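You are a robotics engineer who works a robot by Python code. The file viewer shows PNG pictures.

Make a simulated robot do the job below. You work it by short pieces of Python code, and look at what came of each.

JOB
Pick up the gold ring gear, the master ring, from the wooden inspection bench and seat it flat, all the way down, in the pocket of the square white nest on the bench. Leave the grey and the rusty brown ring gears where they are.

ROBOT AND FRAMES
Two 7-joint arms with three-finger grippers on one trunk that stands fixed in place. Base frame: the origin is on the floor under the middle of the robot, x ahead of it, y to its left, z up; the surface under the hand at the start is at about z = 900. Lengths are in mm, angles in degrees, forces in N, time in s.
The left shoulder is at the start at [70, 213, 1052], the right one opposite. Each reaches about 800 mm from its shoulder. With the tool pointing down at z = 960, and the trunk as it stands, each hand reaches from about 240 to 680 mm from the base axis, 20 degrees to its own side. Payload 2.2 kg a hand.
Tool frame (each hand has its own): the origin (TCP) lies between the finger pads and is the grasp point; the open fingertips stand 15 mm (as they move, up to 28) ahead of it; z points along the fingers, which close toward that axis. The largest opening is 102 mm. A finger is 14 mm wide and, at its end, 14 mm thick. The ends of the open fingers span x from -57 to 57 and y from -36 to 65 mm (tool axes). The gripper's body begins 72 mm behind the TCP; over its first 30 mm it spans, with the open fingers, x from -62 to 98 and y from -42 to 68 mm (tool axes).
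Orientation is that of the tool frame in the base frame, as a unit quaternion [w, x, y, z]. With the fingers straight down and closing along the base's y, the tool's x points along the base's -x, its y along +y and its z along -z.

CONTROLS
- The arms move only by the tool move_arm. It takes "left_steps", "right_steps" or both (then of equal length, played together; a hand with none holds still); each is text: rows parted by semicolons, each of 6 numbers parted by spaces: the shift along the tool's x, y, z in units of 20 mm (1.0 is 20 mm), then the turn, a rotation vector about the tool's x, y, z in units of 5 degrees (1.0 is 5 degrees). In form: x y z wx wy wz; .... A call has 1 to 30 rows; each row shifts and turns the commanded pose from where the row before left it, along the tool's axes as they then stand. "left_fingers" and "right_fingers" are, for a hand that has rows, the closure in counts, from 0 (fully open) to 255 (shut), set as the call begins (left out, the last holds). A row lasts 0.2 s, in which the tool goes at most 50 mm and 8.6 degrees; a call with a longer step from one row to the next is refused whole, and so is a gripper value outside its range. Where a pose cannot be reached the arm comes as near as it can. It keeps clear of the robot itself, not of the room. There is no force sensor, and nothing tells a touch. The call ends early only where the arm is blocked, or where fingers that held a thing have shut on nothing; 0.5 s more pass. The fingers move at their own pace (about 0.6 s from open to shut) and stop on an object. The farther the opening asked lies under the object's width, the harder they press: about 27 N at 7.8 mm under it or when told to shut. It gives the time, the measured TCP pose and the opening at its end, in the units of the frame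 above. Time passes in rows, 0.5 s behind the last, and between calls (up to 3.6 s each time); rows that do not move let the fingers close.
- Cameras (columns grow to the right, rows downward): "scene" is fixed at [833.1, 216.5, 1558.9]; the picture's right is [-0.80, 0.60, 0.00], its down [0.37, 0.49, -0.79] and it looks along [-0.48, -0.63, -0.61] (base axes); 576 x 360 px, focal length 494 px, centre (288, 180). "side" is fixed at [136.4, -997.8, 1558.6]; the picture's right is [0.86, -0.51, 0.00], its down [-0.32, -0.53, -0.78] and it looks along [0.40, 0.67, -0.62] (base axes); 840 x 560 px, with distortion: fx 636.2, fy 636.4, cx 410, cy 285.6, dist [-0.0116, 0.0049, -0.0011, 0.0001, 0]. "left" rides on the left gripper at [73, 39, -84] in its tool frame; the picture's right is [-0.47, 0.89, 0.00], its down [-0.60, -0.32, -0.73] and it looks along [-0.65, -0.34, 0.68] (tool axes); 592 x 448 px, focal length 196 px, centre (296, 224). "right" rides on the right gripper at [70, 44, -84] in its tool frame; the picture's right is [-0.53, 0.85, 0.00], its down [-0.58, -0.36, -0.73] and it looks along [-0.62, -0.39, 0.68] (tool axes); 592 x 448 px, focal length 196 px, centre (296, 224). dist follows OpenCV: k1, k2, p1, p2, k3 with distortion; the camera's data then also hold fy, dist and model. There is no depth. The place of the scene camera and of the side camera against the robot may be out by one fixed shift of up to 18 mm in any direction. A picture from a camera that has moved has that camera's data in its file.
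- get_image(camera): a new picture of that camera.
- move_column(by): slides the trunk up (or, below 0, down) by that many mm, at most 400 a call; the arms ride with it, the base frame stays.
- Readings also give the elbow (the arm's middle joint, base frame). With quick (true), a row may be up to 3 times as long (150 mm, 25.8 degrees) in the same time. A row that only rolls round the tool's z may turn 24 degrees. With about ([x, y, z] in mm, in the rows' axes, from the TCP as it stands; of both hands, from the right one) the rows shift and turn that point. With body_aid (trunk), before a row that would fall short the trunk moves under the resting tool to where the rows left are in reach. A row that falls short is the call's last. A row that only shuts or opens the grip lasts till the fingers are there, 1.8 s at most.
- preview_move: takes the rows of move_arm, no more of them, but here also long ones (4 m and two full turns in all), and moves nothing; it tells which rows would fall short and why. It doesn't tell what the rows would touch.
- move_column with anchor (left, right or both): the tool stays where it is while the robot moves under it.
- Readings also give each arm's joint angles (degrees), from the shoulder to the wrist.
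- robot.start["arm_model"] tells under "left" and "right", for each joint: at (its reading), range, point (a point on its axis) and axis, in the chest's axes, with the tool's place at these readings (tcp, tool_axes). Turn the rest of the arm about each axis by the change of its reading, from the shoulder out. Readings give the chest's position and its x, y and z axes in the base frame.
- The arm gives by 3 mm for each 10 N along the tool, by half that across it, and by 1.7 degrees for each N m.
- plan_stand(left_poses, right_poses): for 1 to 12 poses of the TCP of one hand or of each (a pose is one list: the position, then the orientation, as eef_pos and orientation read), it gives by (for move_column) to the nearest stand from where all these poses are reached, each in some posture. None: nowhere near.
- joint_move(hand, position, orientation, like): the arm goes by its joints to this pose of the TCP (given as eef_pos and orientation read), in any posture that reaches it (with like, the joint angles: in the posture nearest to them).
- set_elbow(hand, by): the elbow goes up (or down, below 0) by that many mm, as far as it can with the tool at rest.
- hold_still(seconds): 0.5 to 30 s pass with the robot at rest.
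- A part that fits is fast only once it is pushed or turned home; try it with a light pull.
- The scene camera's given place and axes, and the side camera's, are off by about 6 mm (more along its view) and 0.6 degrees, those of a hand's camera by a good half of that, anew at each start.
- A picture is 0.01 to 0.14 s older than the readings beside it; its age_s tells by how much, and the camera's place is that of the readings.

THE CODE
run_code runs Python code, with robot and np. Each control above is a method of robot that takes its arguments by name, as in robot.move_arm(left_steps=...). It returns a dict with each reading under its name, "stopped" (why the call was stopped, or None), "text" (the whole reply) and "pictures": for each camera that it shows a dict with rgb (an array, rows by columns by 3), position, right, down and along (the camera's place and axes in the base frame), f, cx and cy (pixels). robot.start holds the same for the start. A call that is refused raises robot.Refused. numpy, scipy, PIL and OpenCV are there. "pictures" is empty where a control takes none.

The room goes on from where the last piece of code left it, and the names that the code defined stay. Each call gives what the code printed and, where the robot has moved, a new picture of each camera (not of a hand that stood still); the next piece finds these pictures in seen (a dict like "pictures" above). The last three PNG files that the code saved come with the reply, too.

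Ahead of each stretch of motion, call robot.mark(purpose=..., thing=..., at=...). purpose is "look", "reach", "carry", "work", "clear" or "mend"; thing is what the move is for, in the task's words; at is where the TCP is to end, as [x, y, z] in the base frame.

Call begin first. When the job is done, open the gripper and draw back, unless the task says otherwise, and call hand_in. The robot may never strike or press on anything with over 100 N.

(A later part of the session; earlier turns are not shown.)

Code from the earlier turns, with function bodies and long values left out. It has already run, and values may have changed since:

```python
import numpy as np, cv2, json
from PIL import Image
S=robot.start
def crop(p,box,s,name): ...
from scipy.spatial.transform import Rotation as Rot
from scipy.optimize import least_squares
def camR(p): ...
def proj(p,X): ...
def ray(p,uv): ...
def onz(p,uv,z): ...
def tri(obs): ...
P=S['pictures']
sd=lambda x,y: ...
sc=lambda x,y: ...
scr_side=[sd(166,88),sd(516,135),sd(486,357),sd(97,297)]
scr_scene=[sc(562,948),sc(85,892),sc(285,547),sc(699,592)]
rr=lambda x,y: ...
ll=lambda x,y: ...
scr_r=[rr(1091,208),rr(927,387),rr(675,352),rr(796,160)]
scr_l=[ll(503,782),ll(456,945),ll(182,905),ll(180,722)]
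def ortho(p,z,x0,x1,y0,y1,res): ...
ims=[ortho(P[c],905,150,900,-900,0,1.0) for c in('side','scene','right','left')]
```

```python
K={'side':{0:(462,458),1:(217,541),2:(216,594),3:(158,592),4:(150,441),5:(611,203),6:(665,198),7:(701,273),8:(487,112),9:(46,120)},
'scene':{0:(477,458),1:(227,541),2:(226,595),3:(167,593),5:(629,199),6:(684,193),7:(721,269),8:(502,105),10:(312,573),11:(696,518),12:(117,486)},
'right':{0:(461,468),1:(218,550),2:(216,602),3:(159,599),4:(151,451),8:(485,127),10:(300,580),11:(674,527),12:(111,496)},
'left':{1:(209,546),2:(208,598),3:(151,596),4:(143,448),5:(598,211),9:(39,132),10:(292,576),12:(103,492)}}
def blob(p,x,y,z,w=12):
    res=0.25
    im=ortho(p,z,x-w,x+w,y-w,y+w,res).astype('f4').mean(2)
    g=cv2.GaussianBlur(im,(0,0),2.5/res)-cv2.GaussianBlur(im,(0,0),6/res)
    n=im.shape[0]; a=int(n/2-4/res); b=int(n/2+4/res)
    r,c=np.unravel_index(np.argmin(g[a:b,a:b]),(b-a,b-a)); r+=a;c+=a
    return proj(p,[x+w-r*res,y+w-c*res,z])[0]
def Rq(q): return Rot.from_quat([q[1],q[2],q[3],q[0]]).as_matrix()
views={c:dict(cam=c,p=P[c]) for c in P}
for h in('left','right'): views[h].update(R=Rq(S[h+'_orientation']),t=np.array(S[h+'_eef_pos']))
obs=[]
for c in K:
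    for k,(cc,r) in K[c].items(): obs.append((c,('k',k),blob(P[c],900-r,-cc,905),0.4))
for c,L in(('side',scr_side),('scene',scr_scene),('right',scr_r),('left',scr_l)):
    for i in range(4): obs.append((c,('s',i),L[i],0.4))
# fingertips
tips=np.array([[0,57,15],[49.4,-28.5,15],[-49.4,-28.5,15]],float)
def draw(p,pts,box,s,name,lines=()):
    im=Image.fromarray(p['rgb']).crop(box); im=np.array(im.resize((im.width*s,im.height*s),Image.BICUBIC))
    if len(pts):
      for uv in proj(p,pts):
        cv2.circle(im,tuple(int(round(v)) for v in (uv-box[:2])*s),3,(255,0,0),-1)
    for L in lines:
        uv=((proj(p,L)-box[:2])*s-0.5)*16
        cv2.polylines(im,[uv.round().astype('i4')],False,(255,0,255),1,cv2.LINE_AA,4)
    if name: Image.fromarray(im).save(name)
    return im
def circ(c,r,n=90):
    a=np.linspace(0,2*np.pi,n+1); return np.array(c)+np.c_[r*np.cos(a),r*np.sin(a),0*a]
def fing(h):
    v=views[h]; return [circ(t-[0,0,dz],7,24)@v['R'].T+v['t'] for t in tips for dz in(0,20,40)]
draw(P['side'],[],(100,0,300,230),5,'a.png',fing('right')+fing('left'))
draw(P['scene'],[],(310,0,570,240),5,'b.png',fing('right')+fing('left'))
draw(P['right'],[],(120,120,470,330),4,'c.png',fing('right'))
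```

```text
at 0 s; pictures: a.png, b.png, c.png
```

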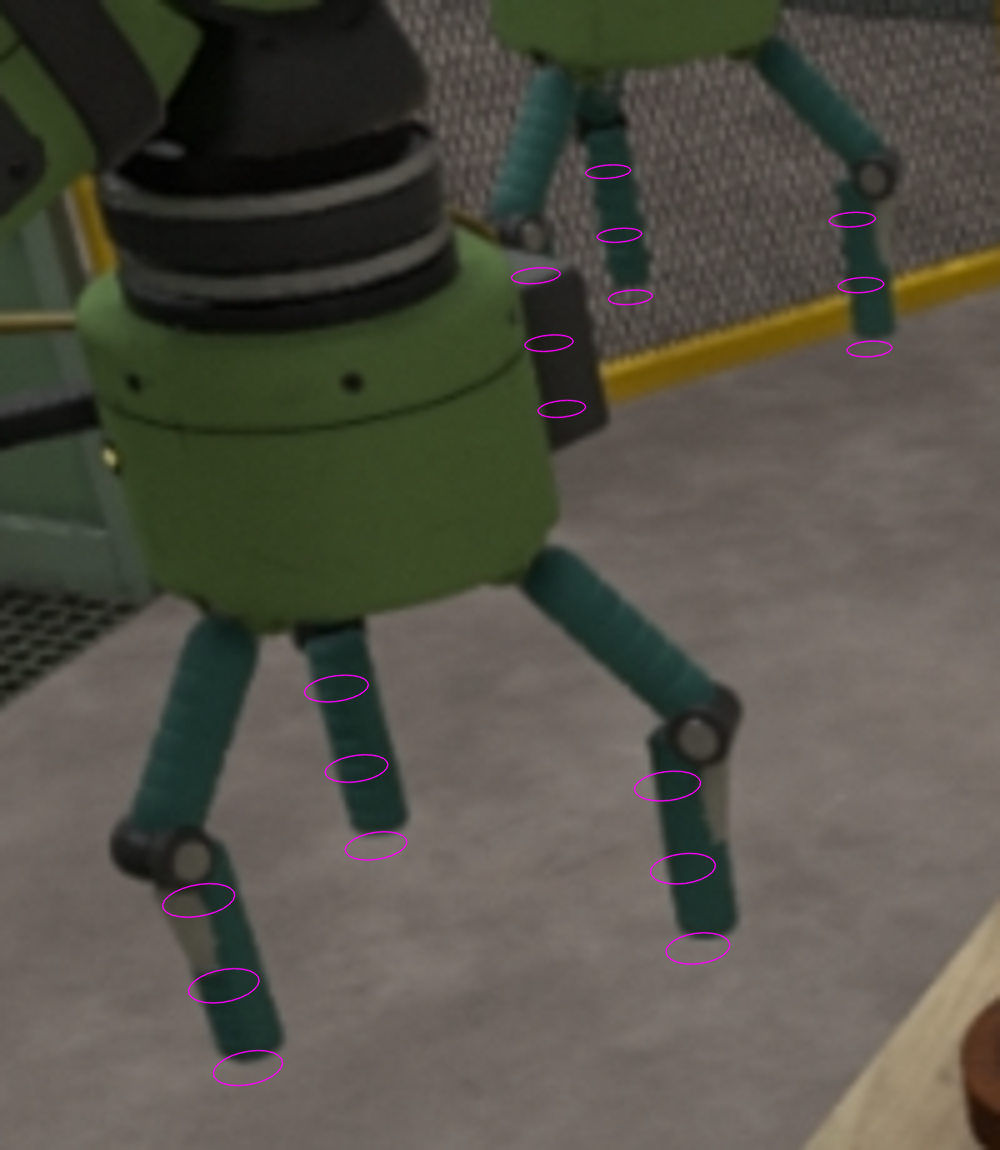

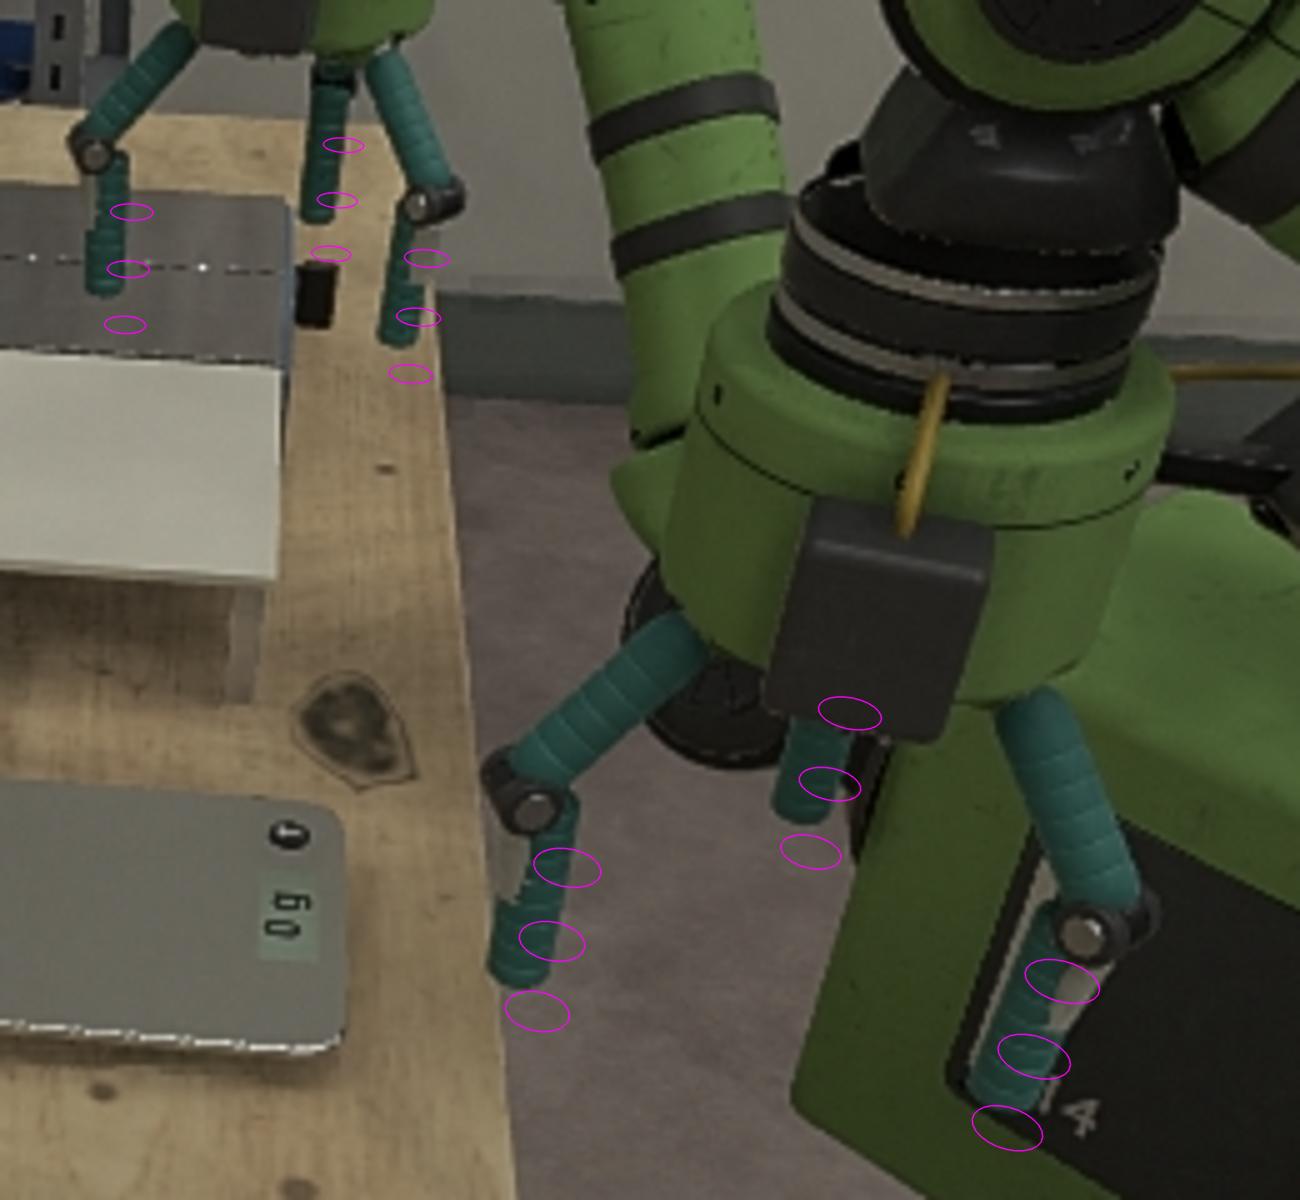

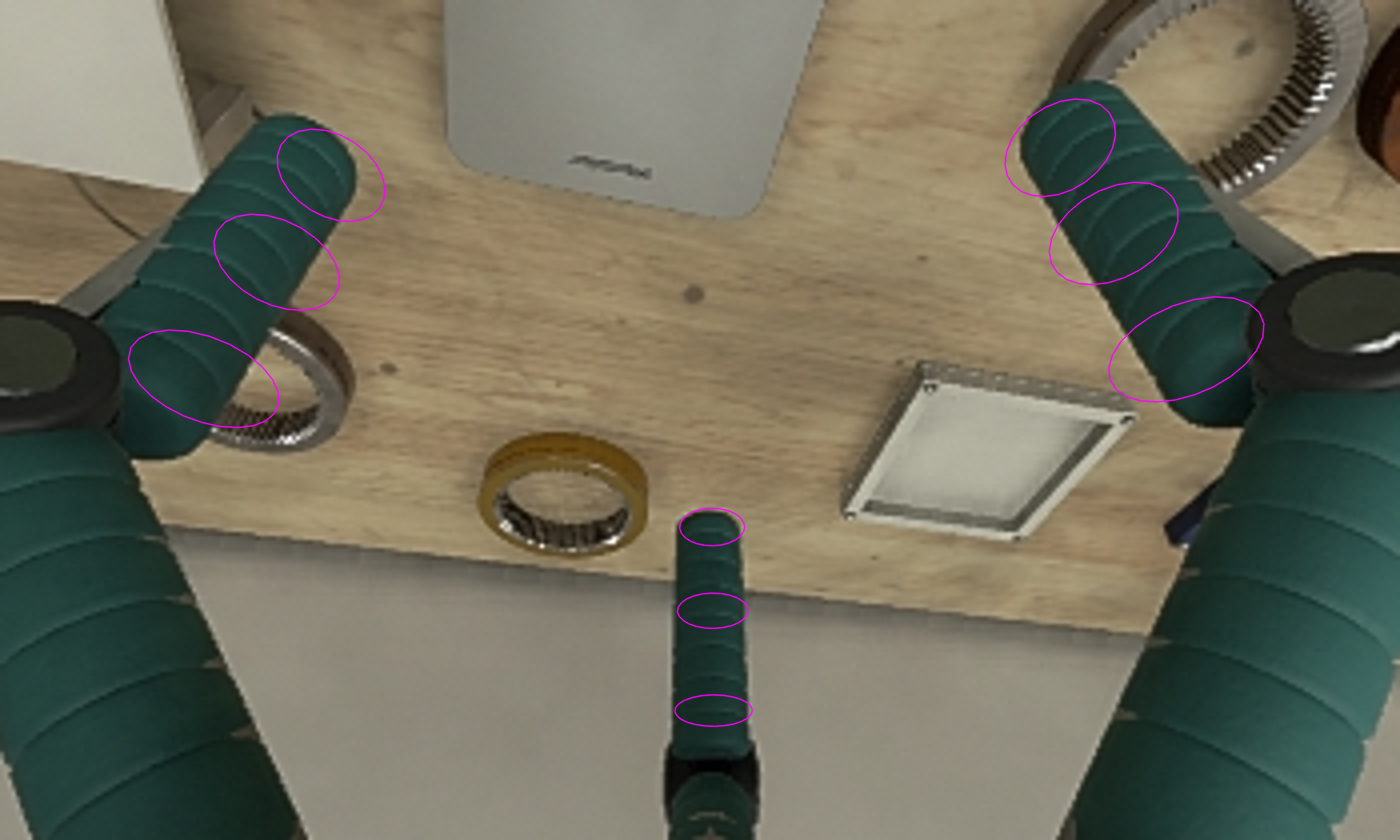

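```python
tipobs=[]  # (view, world point, uv, sigma)
def addtip(view,h,i,xy,box,s,sig=0.7):
    v=views[h]; tipobs.append((view,v['R']@tips[i]+v['t'],np.array(box)+np.array(xy)/s,sig))
for h,i,xy in[('right',0,(380,819)),('right',1,(252,1042)),('right',2,(708,922)),('left',0,(629,283)),('left',2,(874,333))]: addtip('side',h,i,xy,(100,0),5)
for h,i,xy in[('right',0,(397,338)),('right',1,(317,216)),('right',2,(104,287)),('left',0,(1001,1092)),('left',1,(800,808)),('left',2,(518,969))]: addtip('scene',h,i,xy,(310,0),5)
for i,xy in[(1,(305,160)),(0,(1074,128)),(2,(709,530))]: addtip('right','right',i,xy,(120,120),4,1.2)
cams=['side','scene','right','left']
def adj(p,d):
    R=camR(p); R2=R@Rot.from_rotvec(np.radians(d[3:6])).as_matrix()
    q=dict(p); q['position']=p['position']+R@d[:3]; q['right'],q['down'],q['along']=R2.T; return q
def bundle():
    ks=sorted({o[1][1] for o in obs if o[1][0]=='k'})
    k0=[]
    for k in ks:
        o=[o for o in obs if o[1]==('k',k)][0]; k0+=list(onz(views[o[0]]['p'],o[2],902)[0,:2])
    hv=[v for v in views if views[v]['cam'] in('left','right')]
    x0=np.r_[np.zeros(24),900,688,-363,920,108,90,k0,np.zeros(6*len(hv))]
    n0=30+len(k0)
    def unpack(x):
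        D={c:x[6*i:6*i+6] for i,c in enumerate(cams)}
        V={}
        for v in views:
            d=D[views[v]['cam']]
            if v in hv: j=n0+6*hv.index(v); d=d+x[j:j+6]
            V[v]=adj(views[v]['p'],d)
        pts={('k',k):np.r_[x[30+2*j:32+2*j],x[24]] for j,k in enumerate(ks)}
        for i in range(4):
            a=np.radians(x[29]-90*i); pts[('s',i)]=np.array([x[25]+x[28]*np.cos(a),x[26]+x[28]*np.sin(a),x[27]])
        return D,V,pts
    def f(x):
        D,V,pts=unpack(x); r=[]
        for v,k,uv,s in obs: r+=list((proj(V[v],pts[k])[0]-uv)/s)
        for v,X,uv,s in tipobs: r+=list((proj(V[v],X)[0]-uv)/s)
        for c in cams:
            r+=list(D[c]/([10,10,12,.5,.5,.5] if c in('side','scene') else [2.5,2.5,3.5,.3,.3,.3]))
        r+=list(x[n0:]/np.tile([.3,.3,.3,.07,.07,.07],len(hv)))
        r.append((x[24]-900)/10)
        return np.array(r)
    s=least_squares(f,x0,loss='soft_l1',f_scale=2)
    cov=np.linalg.inv(s.jac.T@s.jac); sg=np.sqrt(np.diag(cov))
    D,V,pts=unpack(s.x)
    print('rms',np.sqrt(np.mean(s.fun**2)),'max',np.abs(s.fun).max()); print(D); print('table,nest',s.x[24:30],'+-',sg[24:30])
    return D,V,pts,s
D,V,pts,sol=bundle(); zt=sol.x[24]
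print(tri([(V['side'],sd(551,842)),(V['scene'],sc(414,163))]))
# nest corners
for nm,a,b in[('inner top N',sd(180,100),sc(551,930)),('inner top E',sd(499,145),sc(114,882)),('inner top S',sd(472,346),sc(298,566)),('inner top W',sd(117,293),sc(676,605))]:
    print(nm,tri([(V['side'],a),(V['scene'],b)]))
```

```text
rms 0.471377225007699 max 1.4422805090322164
{'side': array([-4.93,  7.04,  4.29,  0.17,  0.17, -0.01]), 'scene': array([ 5.5 ,  9.13, 13.48, -0.08,  0.18, -0.13]), 'right': array([-0.37,  0.41,  4.54, -0.25,  0.43,  0.18]), 'left': array([-2.19,  2.59,  4.98, -0.1 , -0.16,  0.03])}
table,nest [ 900.58  683.97 -360.44  923.64  106.62   90.05] +- [0.95 1.24 1.12 0.96 0.36 0.16]
(array([ 549.82, -657.07,  924.92]), [array([ 0.1, -0. ]), array([0.1, 0. ])])
inner top N (array([ 683.64, -263.43,  922.34]), [array([-0.5,  0.1]), array([-0.6, -0. ])])
inner top E (array([ 782.09, -360.44,  922.04]), [array([ 0.1, -0. ]), array([0.1, 0. ])])
inner top S (array([ 684.33, -457.74,  922.68]), [array([-0.5,  0.1]), array([-0.5, -0.1])])
inner top W (array([ 586.67, -360.64,  922.25]), [array([-0.1,  0. ]), array([-0.1,  0. ])])
at 0 s; pictures: none, as the robot has not moved
```

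```python
def sq(c,half,ang=90):
    a=np.radians(ang+90*np.arange(5)); return np.array(c)+np.c_[np.cos(a),np.sin(a),0*a]*half*np.sqrt(2)
def ringlines(x,y,z,h,Ro,Ri,Rg): return [circ([x,y,z+h],Ro),circ([x,y,z],Ro),circ([x,y,z+h],Rg),circ([x,y,z],Ri)]
L=ringlines(549.8,-657.1,900.5,24.5,68,49,55)+[sq([684,-360.4,922.3],68.7),sq([684,-360.4,922.3],81.5),sq([684,-360.4,900.5],81.5),sq([684,-360.4,906.5],68.7)]
draw(V['side'],[],(490,375,630,495),8,'a.png',L)
draw(V['side'],[],(430,230,565,330),8,'b.png',L)
draw(V['scene'],[],(60,135,220,340),6,'c.png',L)
```

```text
at 0 s; pictures: a.png, b.png, c.png
```

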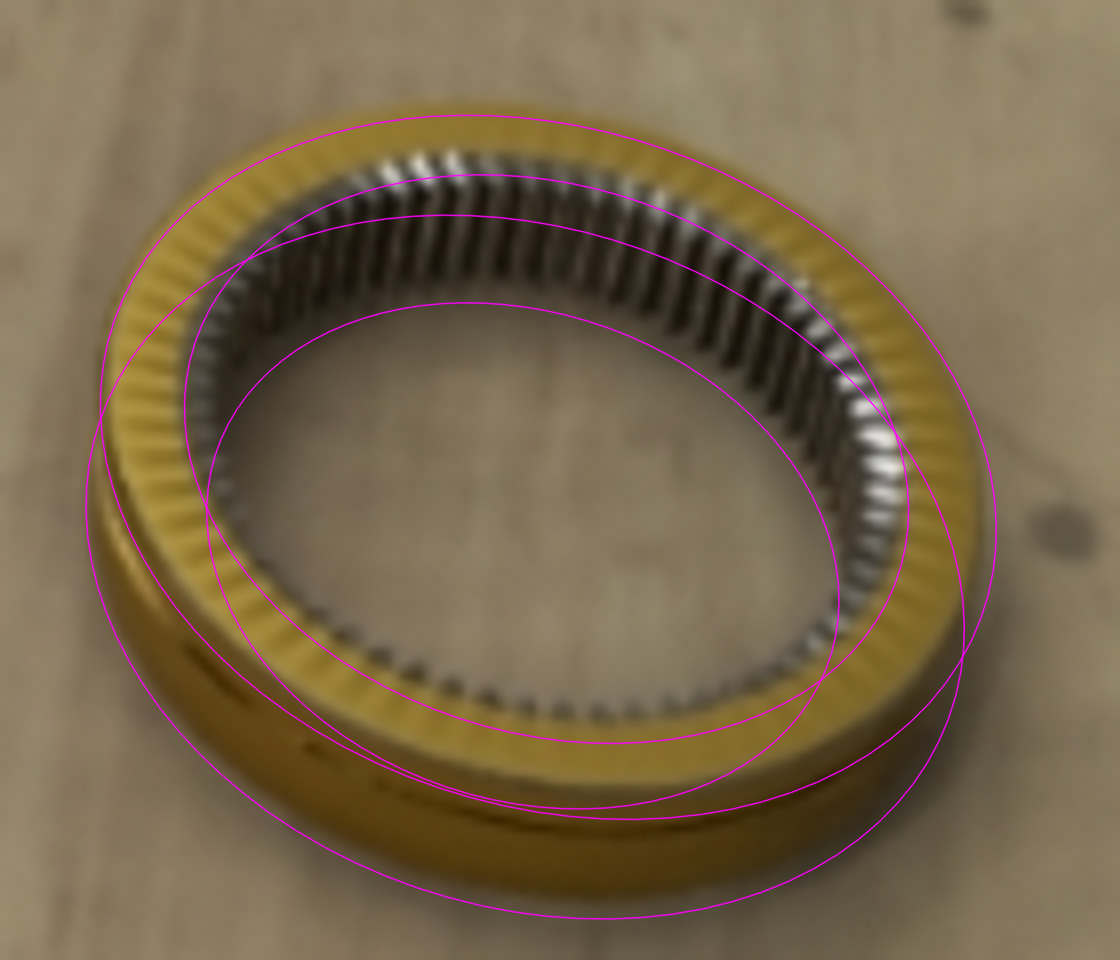

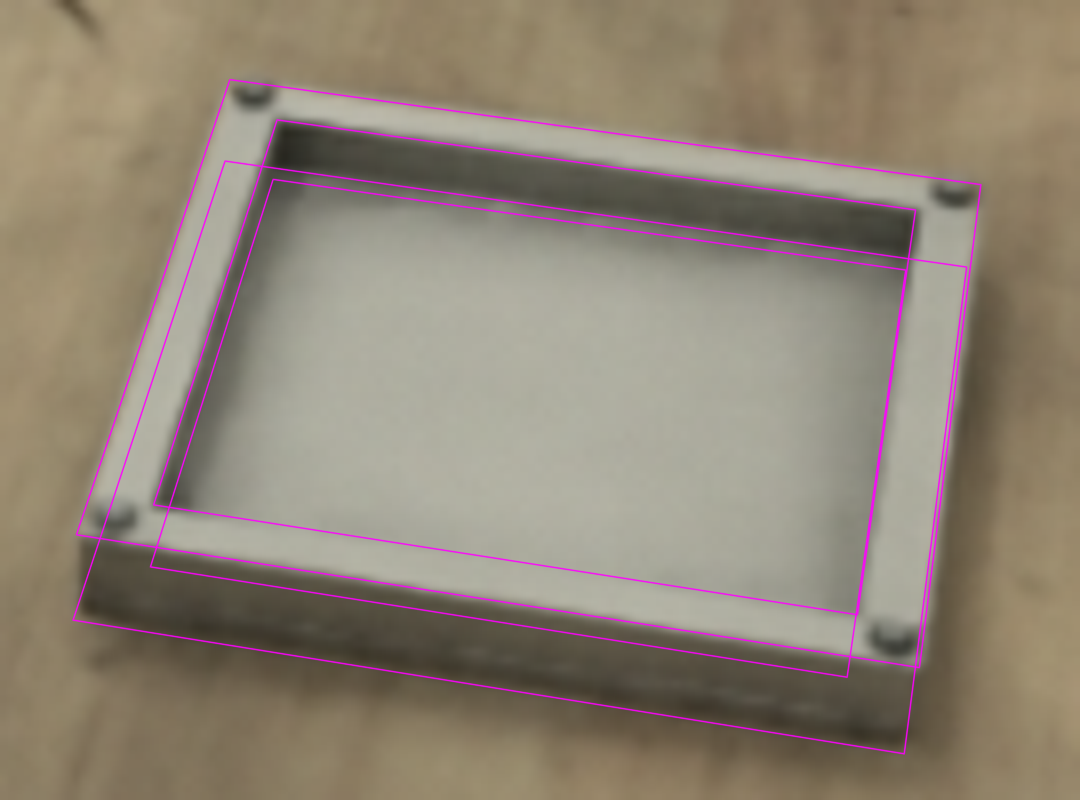

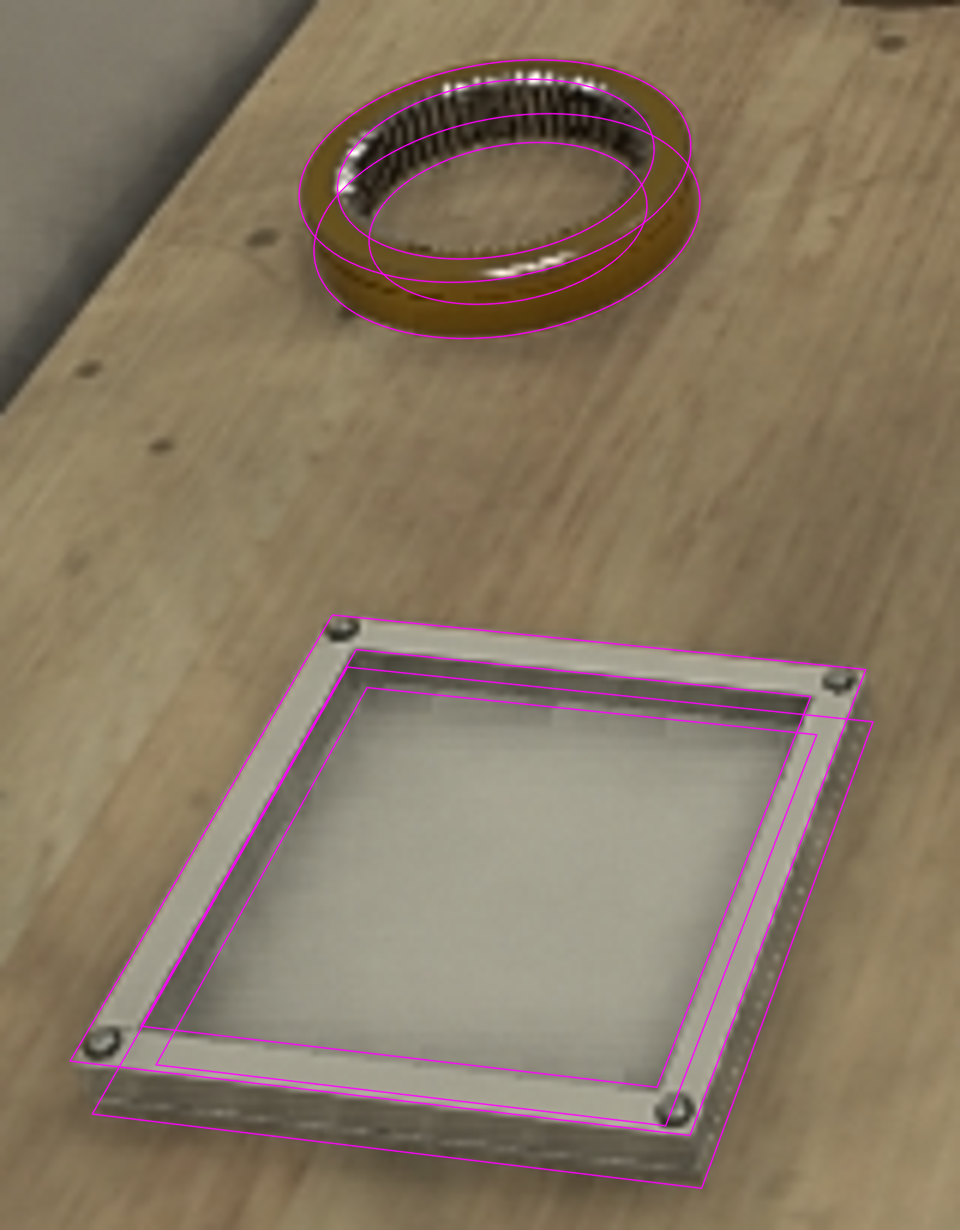

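```python
from scipy.ndimage import map_coordinates, gaussian_filter1d
def sat(p):
    im=p['rgb'].astype('f4'); return (im[...,0]+im[...,1]-2*im[...,2])/(im[...,0]+im[...,1]+8)
def ringpt(x,kind,a):
    # x: cx,cy,zbottom,tilt x,tilt y,h,Ro,Rg
    R=Rot.from_rotvec(np.radians([x[3],x[4],0])).as_matrix()
    r={'top':x[6],'bot':x[6],'in':x[7]}[kind]; z={'top':x[5]-0.7,'bot':0.7,'in':x[5]}[kind]
    a=np.atleast_1d(a)
    return np.c_[r*np.cos(a),r*np.sin(a),np.full(len(a),z)]@R.T+x[:3]
def ringedges(p,x,w=4,thr=0.12):
    s=sat(p); im=p['rgb'].astype('f4'); grn=im[...,1]-im[...,0]; out=[]
    H,W=s.shape
    for kind in('top','bot','in'):
        for a in np.radians(np.arange(0,360,4)):
            X=ringpt(x,kind,a)[0]; vd=p['position']-X; vd/=np.linalg.norm(vd)
            nd=Rot.from_rotvec(np.radians([x[3],x[4],0])).apply([np.cos(a),np.sin(a),0])@vd
            if kind=='top' and nd>-0.03: continue
            if kind=='bot' and nd<0.03: continue
            uv=proj(p,X)[0]; t=proj(p,ringpt(x,kind,a+0.01))[0]-uv; t/=np.linalg.norm(t); n=np.array([t[1],-t[0]])
            if not(w<uv[0]<W-w and w<uv[1]<H-w): continue
            cc=proj(p,ringpt(x,kind,np.array([0,np.pi])).mean(0))[0]
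            if n@(uv-cc)<0:n=-n
            if kind=='in': n=-n
            ds=np.arange(-w,w+.01,.1); q=uv+ds[:,None]*n-0.5
            pr=map_coordinates(s,[q[:,1],q[:,0]],order=1)
            if map_coordinates(grn,[q[:,1],q[:,0]],order=1).max()>9: continue
            g=gaussian_filter1d(pr,7,order=1); i=np.argmin(g)
            if i<8 or i>len(ds)-9: continue
            if pr[max(i-15,0)]-pr[min(i+15,len(ds)-1)]<thr: continue
            out.append((kind,a,uv+ds[i]*n,n))
    return out
def fitring(ps,x0,free,ws=(5,3,2.5),wt=None):
    x=np.array(x0,float)
    for w in ws:
        E=[ringedges(p,x,w) for p in ps]
        def f(y):
            z=x.copy(); z[free]=y
            return np.array([(proj(p,ringpt(z,k,a))[0]-uv)@n*(1 if wt is None else wt[j]) for j,(p,e) in enumerate(zip(ps,E)) for k,a,uv,n in e])
        s=least_squares(f,x[free],loss='soft_l1',f_scale=0.4); x[free]=s.x
    print('n',[len(e) for e in E],'rms',np.sqrt(np.mean(s.fun**2)).round(2),x)
    return x
rx=fitring([V['side'],V['scene'],V['right']],[549.8,-657.1,900.5,0,0,26,67,55],[0,1,2,5,6,7])
A=np.linspace(0,2*np.pi,91)
def rl(x,Ri=None):
    L=[ringpt(x,k,A) for k in('top','bot','in')]
    if Ri:
        y=x.copy(); y[6]=Ri; y[5]-=2; L+=[ringpt(y,'bot',A),ringpt(y,'top',A)]
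    return L
draw(V['side'],[],(490,375,630,495),8,'a.png',rl(rx,50))
draw(V['scene'],[],(100,135,190,200),12,'b.png',rl(rx,50))
draw(V['right'],[],(230,220,295,270),14,'c.png',rl(rx,50))
```

```text
n [177, 178, 171] rms 0.3 [ 549.93 -655.64  900.58    0.      0.     28.18   66.48   54.75]
at 0 s; pictures: a.png, b.png, c.png
```

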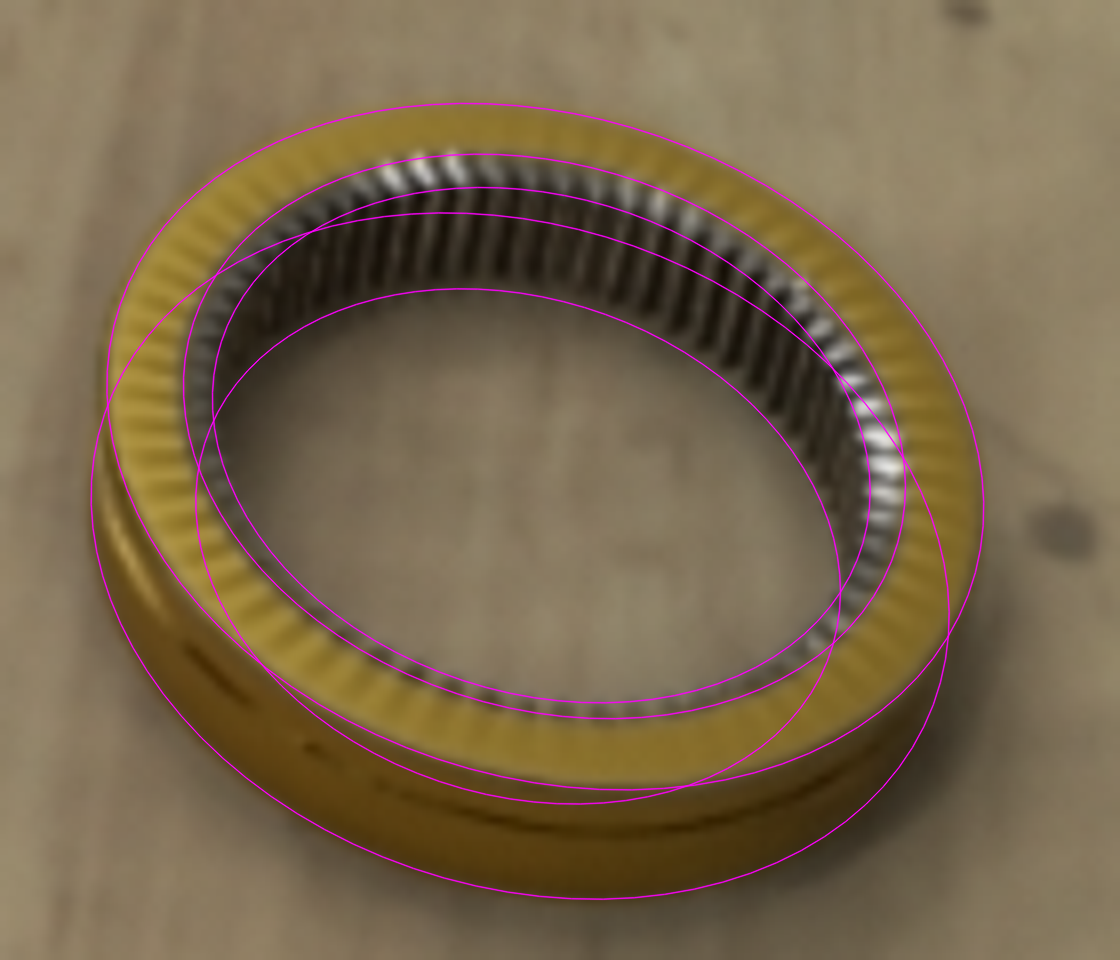

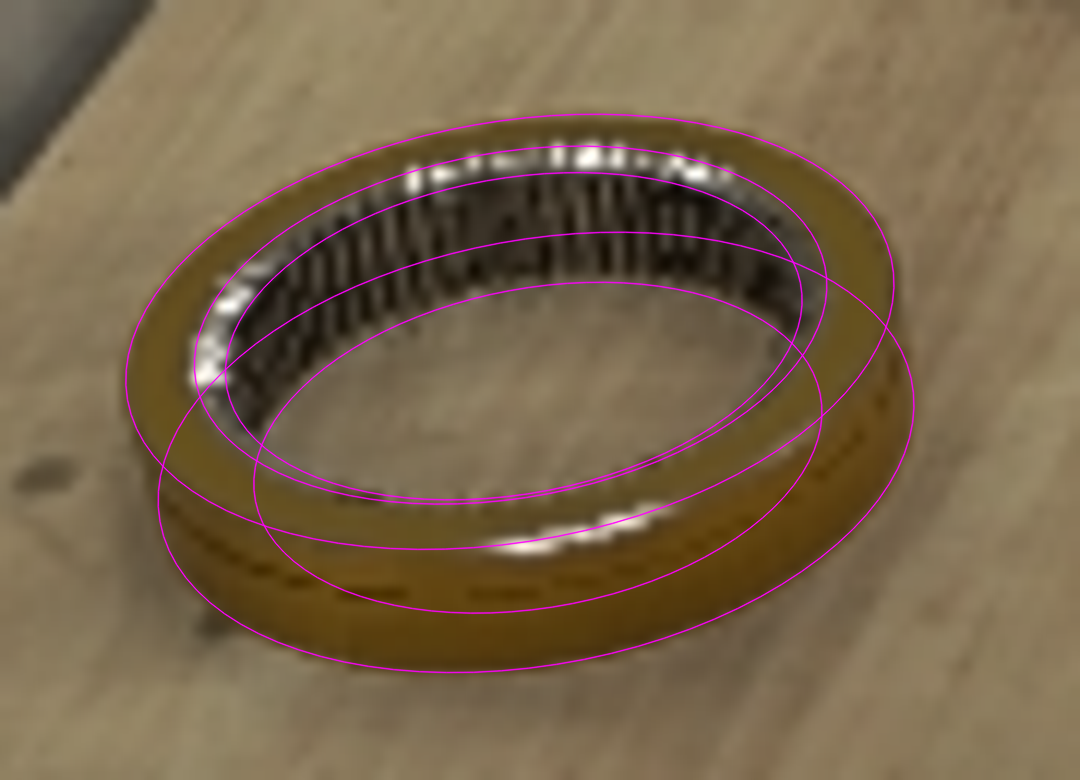

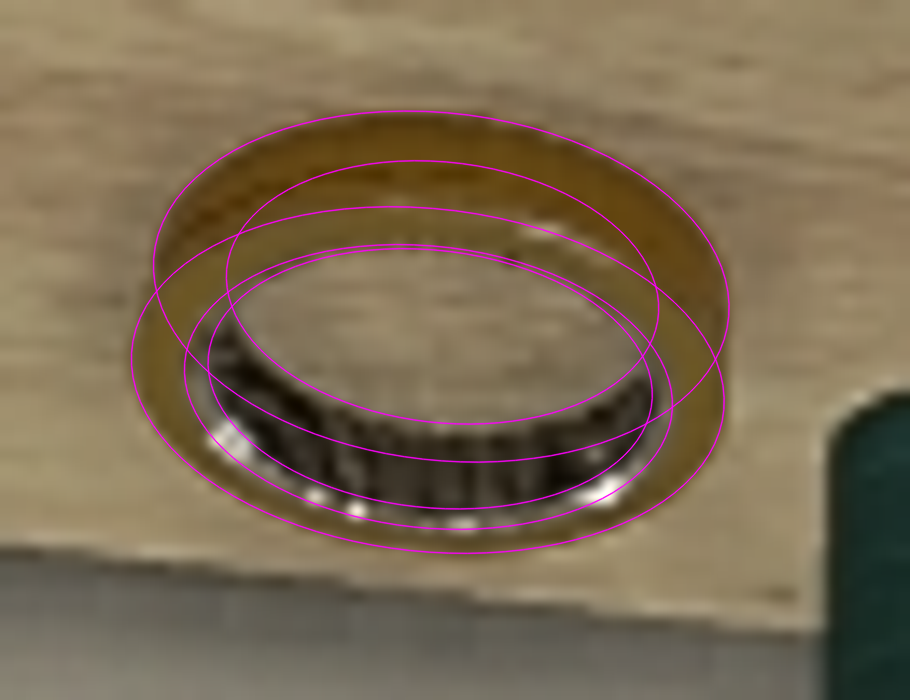

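```python
def quat(R):
    q=Rot.from_matrix(R).as_quat(); return [float(q[3]),float(q[0]),float(q[1]),float(q[2])]
R0=np.diag([-1.,1,-1])
def toolR(az,lean):
    # az: base azimuth of the outer finger (tip1) from the tool axis; lean: fingers point away from it
    Rz=Rot.from_euler('z',az-210,degrees=True).as_matrix()
    u=-np.array([np.cos(np.radians(az)),np.sin(np.radians(az)),0])
    ax=np.cross([0,0,-1.],u)
    return Rot.from_rotvec(np.radians(lean)*ax).as_matrix()@Rz@R0
def rows(p0,Rs,poses):
    out=[]
    for p,R in poses:
        d=Rs.T@(p-p0)/20; w=np.degrees(Rot.from_matrix(Rs.T@R).as_rotvec())/5
        out.append(' '.join(f'{v:.4f}' for v in np.r_[d,w])); p0,Rs=p,R
    return '; '.join(out)
def slerp(Ra,Rb,s): return Ra@Rot.from_rotvec(s*Rot.from_matrix(Ra.T@Rb).as_rotvec()).as_matrix()
sh=np.array([70,-213.3,1052.6])
az=np.degrees(np.arctan2(sh[1]-rx[1],sh[0]-rx[0])); print(az)
e=lambda az:np.array([np.cos(np.radians(az)),np.sin(np.radians(az)),0])
for nm,c,a_,z in[('bore',rx[:2],az,932),('pick',rx[:2]+50*e(az)[:2],az,935),('pickopen',rx[:2]+39*e(az)[:2],az,935),('pre',rx[:2]+42*e(az)[:2],az,980),('nest',np.array([634.4,-360.4]),180,941)]:
    for lean in(0,3,6,8,10,12):
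        R=toolR(a_,lean); p=np.r_[c,z]; p[:2]-=R[:2,2]*18
        w=p-213.5*R[:,2]-sh
        r=robot.plan_stand(right_poses=[list(map(float,p))+quat(R)])
        print(nm,lean,'wrist horiz %.1f dz %.1f R %.1f'%(np.hypot(*w[:2]),w[2],np.linalg.norm(w)),r['text'][:150].replace('\n',' | '))
```

```text
137.33414868618632
bore 0 wrist horiz 652.7 dz 92.9 R 659.3 by: None
bore 3 wrist horiz 640.6 dz 92.6 R 647.2 by: None
bore 6 wrist horiz 628.5 dz 91.7 R 635.1 by: None
bore 8 wrist horiz 620.5 dz 90.8 R 627.1 by: None
bore 10 wrist horiz 612.5 dz 89.7 R 619.0 by: None
bore 12 wrist horiz 604.6 dz 88.2 R 611.0 by: None
pick 0 wrist horiz 602.7 dz 95.9 R 610.3 by: None
pick 3 wrist horiz 590.6 dz 95.6 R 598.3 by: None
pick 6 wrist horiz 578.5 dz 94.7 R 586.2 by: None
pick 8 wrist horiz 570.5 dz 93.8 R 578.1 by: None
pick 10 wrist horiz 562.5 dz 92.7 R 570.1 by: None
pick 12 wrist horiz 554.6 dz 91.2 R 562.0 by: None
pickopen 0 wrist horiz 613.7 dz 95.9 R 621.1 by: None
pickopen 3 wrist horiz 601.6 dz 95.6 R 609.1 by: None
pickopen 6 wrist horiz 589.5 dz 94.7 R 597.1 by: None
pickopen 8 wrist horiz 581.5 dz 93.8 R 589.0 by: None
pickopen 10 wrist horiz 573.5 dz 92.7 R 580.9 by: None
pickopen 12 wrist horiz 565.6 dz 91.2 R 572.9 by: None
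pre 0 wrist horiz 610.7 dz 140.9 R 626.7 by: None
pre 3 wrist horiz 598.6 dz 140.6 R 614.9 by: None
pre 6 wrist horiz 586.5 dz 139.7 R 602.9 by: None
pre 8 wrist horiz 578.5 dz 138.8 R 594.9 by: None
pre 10 wrist horiz 570.5 dz 137.7 R 586.9 by: None
pre 12 wrist horiz 562.6 dz 136.2 R 578.8 by: None
nest 0 wrist horiz 583.3 dz 101.9 R 592.1 by: None
nest 3 wrist horiz 571.5 dz 101.6 R 580.5 by: None
nest 6 wrist horiz 559.9 dz 100.7 R 568.9 by: None
nest 8 wrist horiz 552.1 dz 99.8 R 561.1 by: 100.0
nest 10 wrist horiz 544.4 dz 98.7 R 553.3 by: 100.0
nest 12 wrist horiz 536.8 dz 97.2 R 545.6 by: 100.0
at 0 s; pictures: scene, side
```

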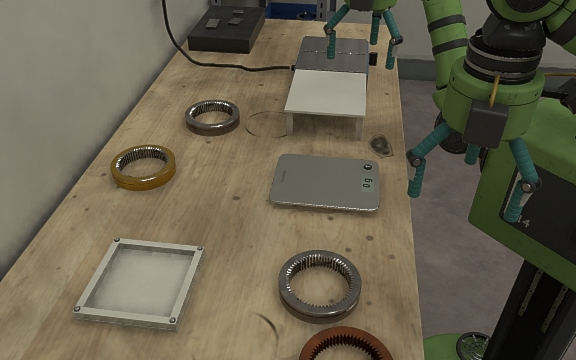

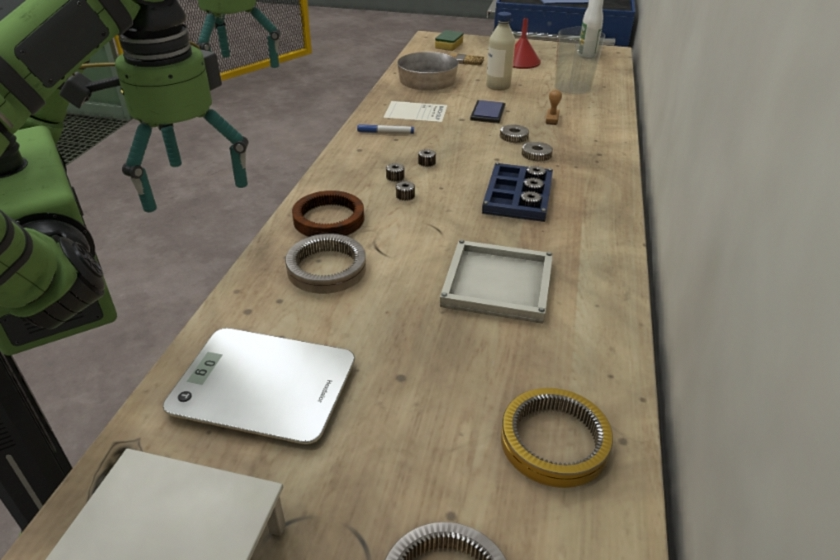

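```python
pc=np.array(S['right_eef_pos']); Rc=Rq(S['right_orientation'])
for up in(0,100):
  for a_,lean in[(40,10),(40,9),(40,8),(40,7),(40,6),(40,4)]:
    R=toolR(az,lean); p=np.r_[rx[:2]+a_*e(az)[:2],935]; p[:2]-=R[:2,2]*18; p[2]-=up
    w=p-213.5*R[:,2]-sh
    poses=[(pc+(p-pc)*s,slerp(Rc,R,s)) for s in np.linspace(0,1,15)[1:]]
    r=robot.preview_move(right_steps=rows(pc,Rc,poses))
    print(up,a_,lean,'R %.1f'%np.linalg.norm(w),r['text'].replace('\n',' | '))
```

```text
0 40 10 R 579.9 every row is in reach
0 40 9 R 584.0 every row is in reach
0 40 8 R 588.0 right hand would fall short: row 14 (row 14: joint 1 at its end (1 is at the shoulder); short by 9.0 mm and 1.0 degrees; the last pose is in reach with the trunk moved by 50.0 mm; with body_aid the robot looks for a place from which the rows are in reach)
0 40 7 R 592.0 right hand would fall short: row 14 (row 14: joint 1 at its end (1 is at the shoulder); short by 13.0 mm and 2.0 degrees; the last pose is in reach with the trunk moved by 100.0 mm; with body_aid the robot looks for a place from which the rows are in reach)
0 40 6 R 596.1 right hand would fall short: row 14 (row 14: joint 1 at its end (1 is at the shoulder); short by 20.0 mm and 3.0 degrees; no clear posture reaches the last pose from here; it does with the tool turned by [-7.0, -13.0, 0.0] degrees about the base axes; with body_aid the robot looks for a place from which the rows are in reach)
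0 40 4 R 604.1 right hand would fall short: row 14 (row 14: joint 1 at its end (1 is at the shoulder); short by 30.0 mm and 4.0 degrees; no clear posture reaches the last pose from here; it does with the tool turned by [-14.0, -27.0, 1.0] degrees about the base axes; with body_aid the robot looks for a place from which the rows are in reach)
100 40 10 R 572.5 right hand would fall short: row 14 (row 14: joint 1 at its end (1 is at the shoulder); short by 6.0 mm and 1.0 degrees; another posture of the arm reaches the last pose; with body_aid the robot looks for a place from which the rows are in reach)
100 40 9 R 576.5 right hand would fall short: row 14 (row 14: joint 1 at its end (1 is at the shoulder); short by 10.0 mm and 1.0 degrees; another posture of the arm reaches the last pose; with body_aid the robot looks for a place from which the rows are in reach)
100 40 8 R 580.5 right hand would fall short: row 14 (row 14: joint 1 at its end (1 is at the shoulder); short by 15.0 mm and 2.0 degrees; another posture of the arm reaches the last pose; with body_aid the robot looks for a place from which the rows are in reach)
100 40 7 R 584.5 right hand would fall short: row 14 (row 14: joint 1 at its end (1 is at the shoulder); short by 18.0 mm and 2.0 degrees; another posture of the arm reaches the last pose; with body_aid the robot looks for a place from which the rows are in reach)
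100 40 6 R 588.5 right hand would fall short: row 14 (row 14: joint 1 at its end (1 is at the shoulder); short by 25.0 mm and 3.0 degrees; no clear posture reaches the last pose from here; it does with the tool turned by [-7.0, -13.0, 0.0] degrees about the base axes; with body_aid the robot looks for a place from which the rows are in reach)
100 40 4 R 596.6 right hand would fall short: row 14 (row 14: joint 1 at its end (1 is at the shoulder); short by 34.0 mm and 4.0 degrees; no clear posture reaches the last pose from here; it does with the tool turned by [-14.0, -27.0, 1.0] degrees about the base axes; with body_aid the robot looks for a place from which the rows are in reach)
at 0 s; pictures: scene, side
```

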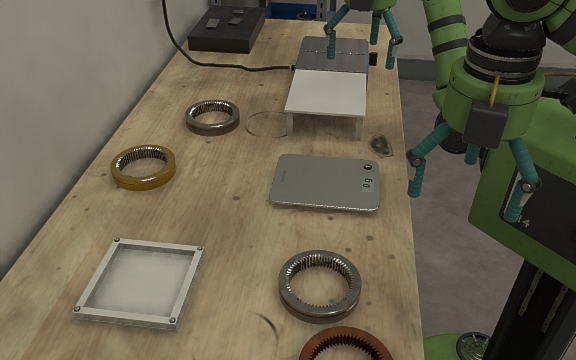

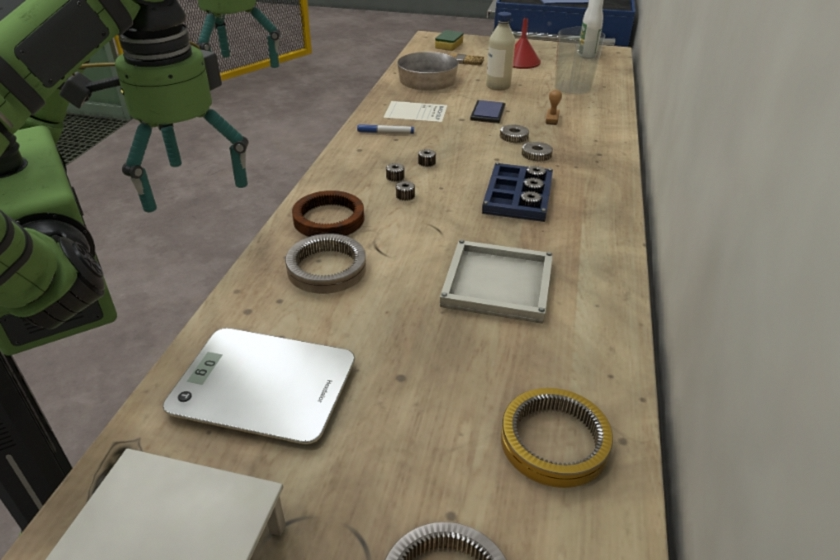

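```python
M=S['arm_model']['right']; Q0=np.array(M['at']); lim=np.array(M['range']); PT=np.array(M['point']); AX=np.array(M['axis']); AX/=np.linalg.norm(AX,axis=1,keepdims=True)
def fk(q,cz=1052.6,allp=False):
    R=np.eye(3); t=np.zeros(3); ps=[]
    for i in range(7):
        ps.append(R@PT[i]+t+[0.2,0.4,cz])
        Ri=Rot.from_rotvec(np.radians(q[i]-Q0[i])*AX[i]).as_matrix()
        t=t+R@(PT[i]-Ri@PT[i]); R=R@Ri
    out=(R@np.array(M['tcp'])+t+[0.2,0.4,cz], R@np.array(M['tool_axes']).T)
    return out+(np.array(ps),) if allp else out
def ik(p,R,q0,cz=1052.6,fix=None,wreg=0.002):
    def f(q):
        a,b=fk(q,cz); r=np.r_[a-p,200*Rot.from_matrix(b.T@R).as_rotvec(),wreg*(q-q0)]
        if fix: r=np.r_[r,q[fix[0]]-fix[1]]
        return r
    s=least_squares(f,np.clip(q0,lim[:,0]+1.1,lim[:,1]-1.1),bounds=(lim[:,0]+1,lim[:,1]-1),max_nfev=80)
    return s.x,np.linalg.norm(s.fun[:6])
def pose(c,az_,lean,a,z,ztop,fi=1):
    R=toolR(az_,lean)@Rot.from_euler('z',{1:0,0:-120,2:120}[fi],degrees=True).as_matrix()
    p=np.r_[c[:2],ztop]+a*e(az_); p=p+R[:,2]*(z-ztop)/R[2,2]; return p,R
NC=np.array([684,-360.4])
g=pose(rx,az,11,43,936,928.5)
qg,er=ik(*g,np.array([-60,135,10,30,0,90,-150.])); print('same branch pick',qg,er)
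for lean in(12,10,8,6,4):
    n=pose(NC,180,lean,49.6,941,936.5)
    print(lean,ik(*n,qg))
    poses=[(pc+(g[0]-pc)*s,slerp(Rc,g[1],s)) for s in np.linspace(0,1,11)[1:]]+[(g[0]+(n[0]-g[0])*s+(np.array([0,0,50])+15*e(150))*np.sin(np.pi*s),slerp(g[1],n[1],s)) for s in np.linspace(0,1,11)[1:]]
    print('    ',robot.preview_move(right_steps=rows(pc,Rc,poses))['text'])
```

```text
same branch pick [ -58.04  137.98   -6.5    29.93  -15.69   73.29 -145.89] 0.00014569629027332603
12 (array([ -61.37,  146.  ,   44.14,   51.12,  -55.06,   72.56, -144.08]), np.float64(0.0003804813477576989))
     every row is in reach
10 (array([ -65.  ,  146.  ,   51.57,   47.19,  -60.03,   77.65, -144.34]), np.float64(0.6228135897170632))
     every row is in reach
8 (array([ -65.  ,  146.  ,   51.68,   47.13,  -60.  ,   78.68, -144.37]), np.float64(5.799670871754698))
     right hand would fall short: row 20 (row 20: joint 1, 2 at its end (1 is at the shoulder); short by 6.0 mm and 1.0 degrees; another posture of the arm reaches the last pose; with body_aid the robot looks for a place from which the rows are in reach)
6 (array([ -65.  ,  146.  ,   51.78,   47.07,  -59.96,   79.68, -144.41]), np.float64(10.981528177450553))
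     right hand would fall short: row 20 (row 20: joint 1, 2 at its end (1 is at the shoulder); short by 20.0 mm and 3.0 degrees; another posture of the arm reaches the last pose; with body_aid the robot looks for a place from which the rows are in reach)
4 (array([ -65.  ,  146.  ,   51.86,   47.02,  -59.92,   80.67, -144.44]), np.float64(16.16783875308653))
     right hand would fall short: row 20 (row 20: joint 1, 2 at its end (1 is at the shoulder); short by 34.0 mm and 4.0 degrees; another posture of the arm reaches the last pose; with body_aid the robot looks for a place from which the rows are in reach)
at 0 s; pictures: scene, side
```

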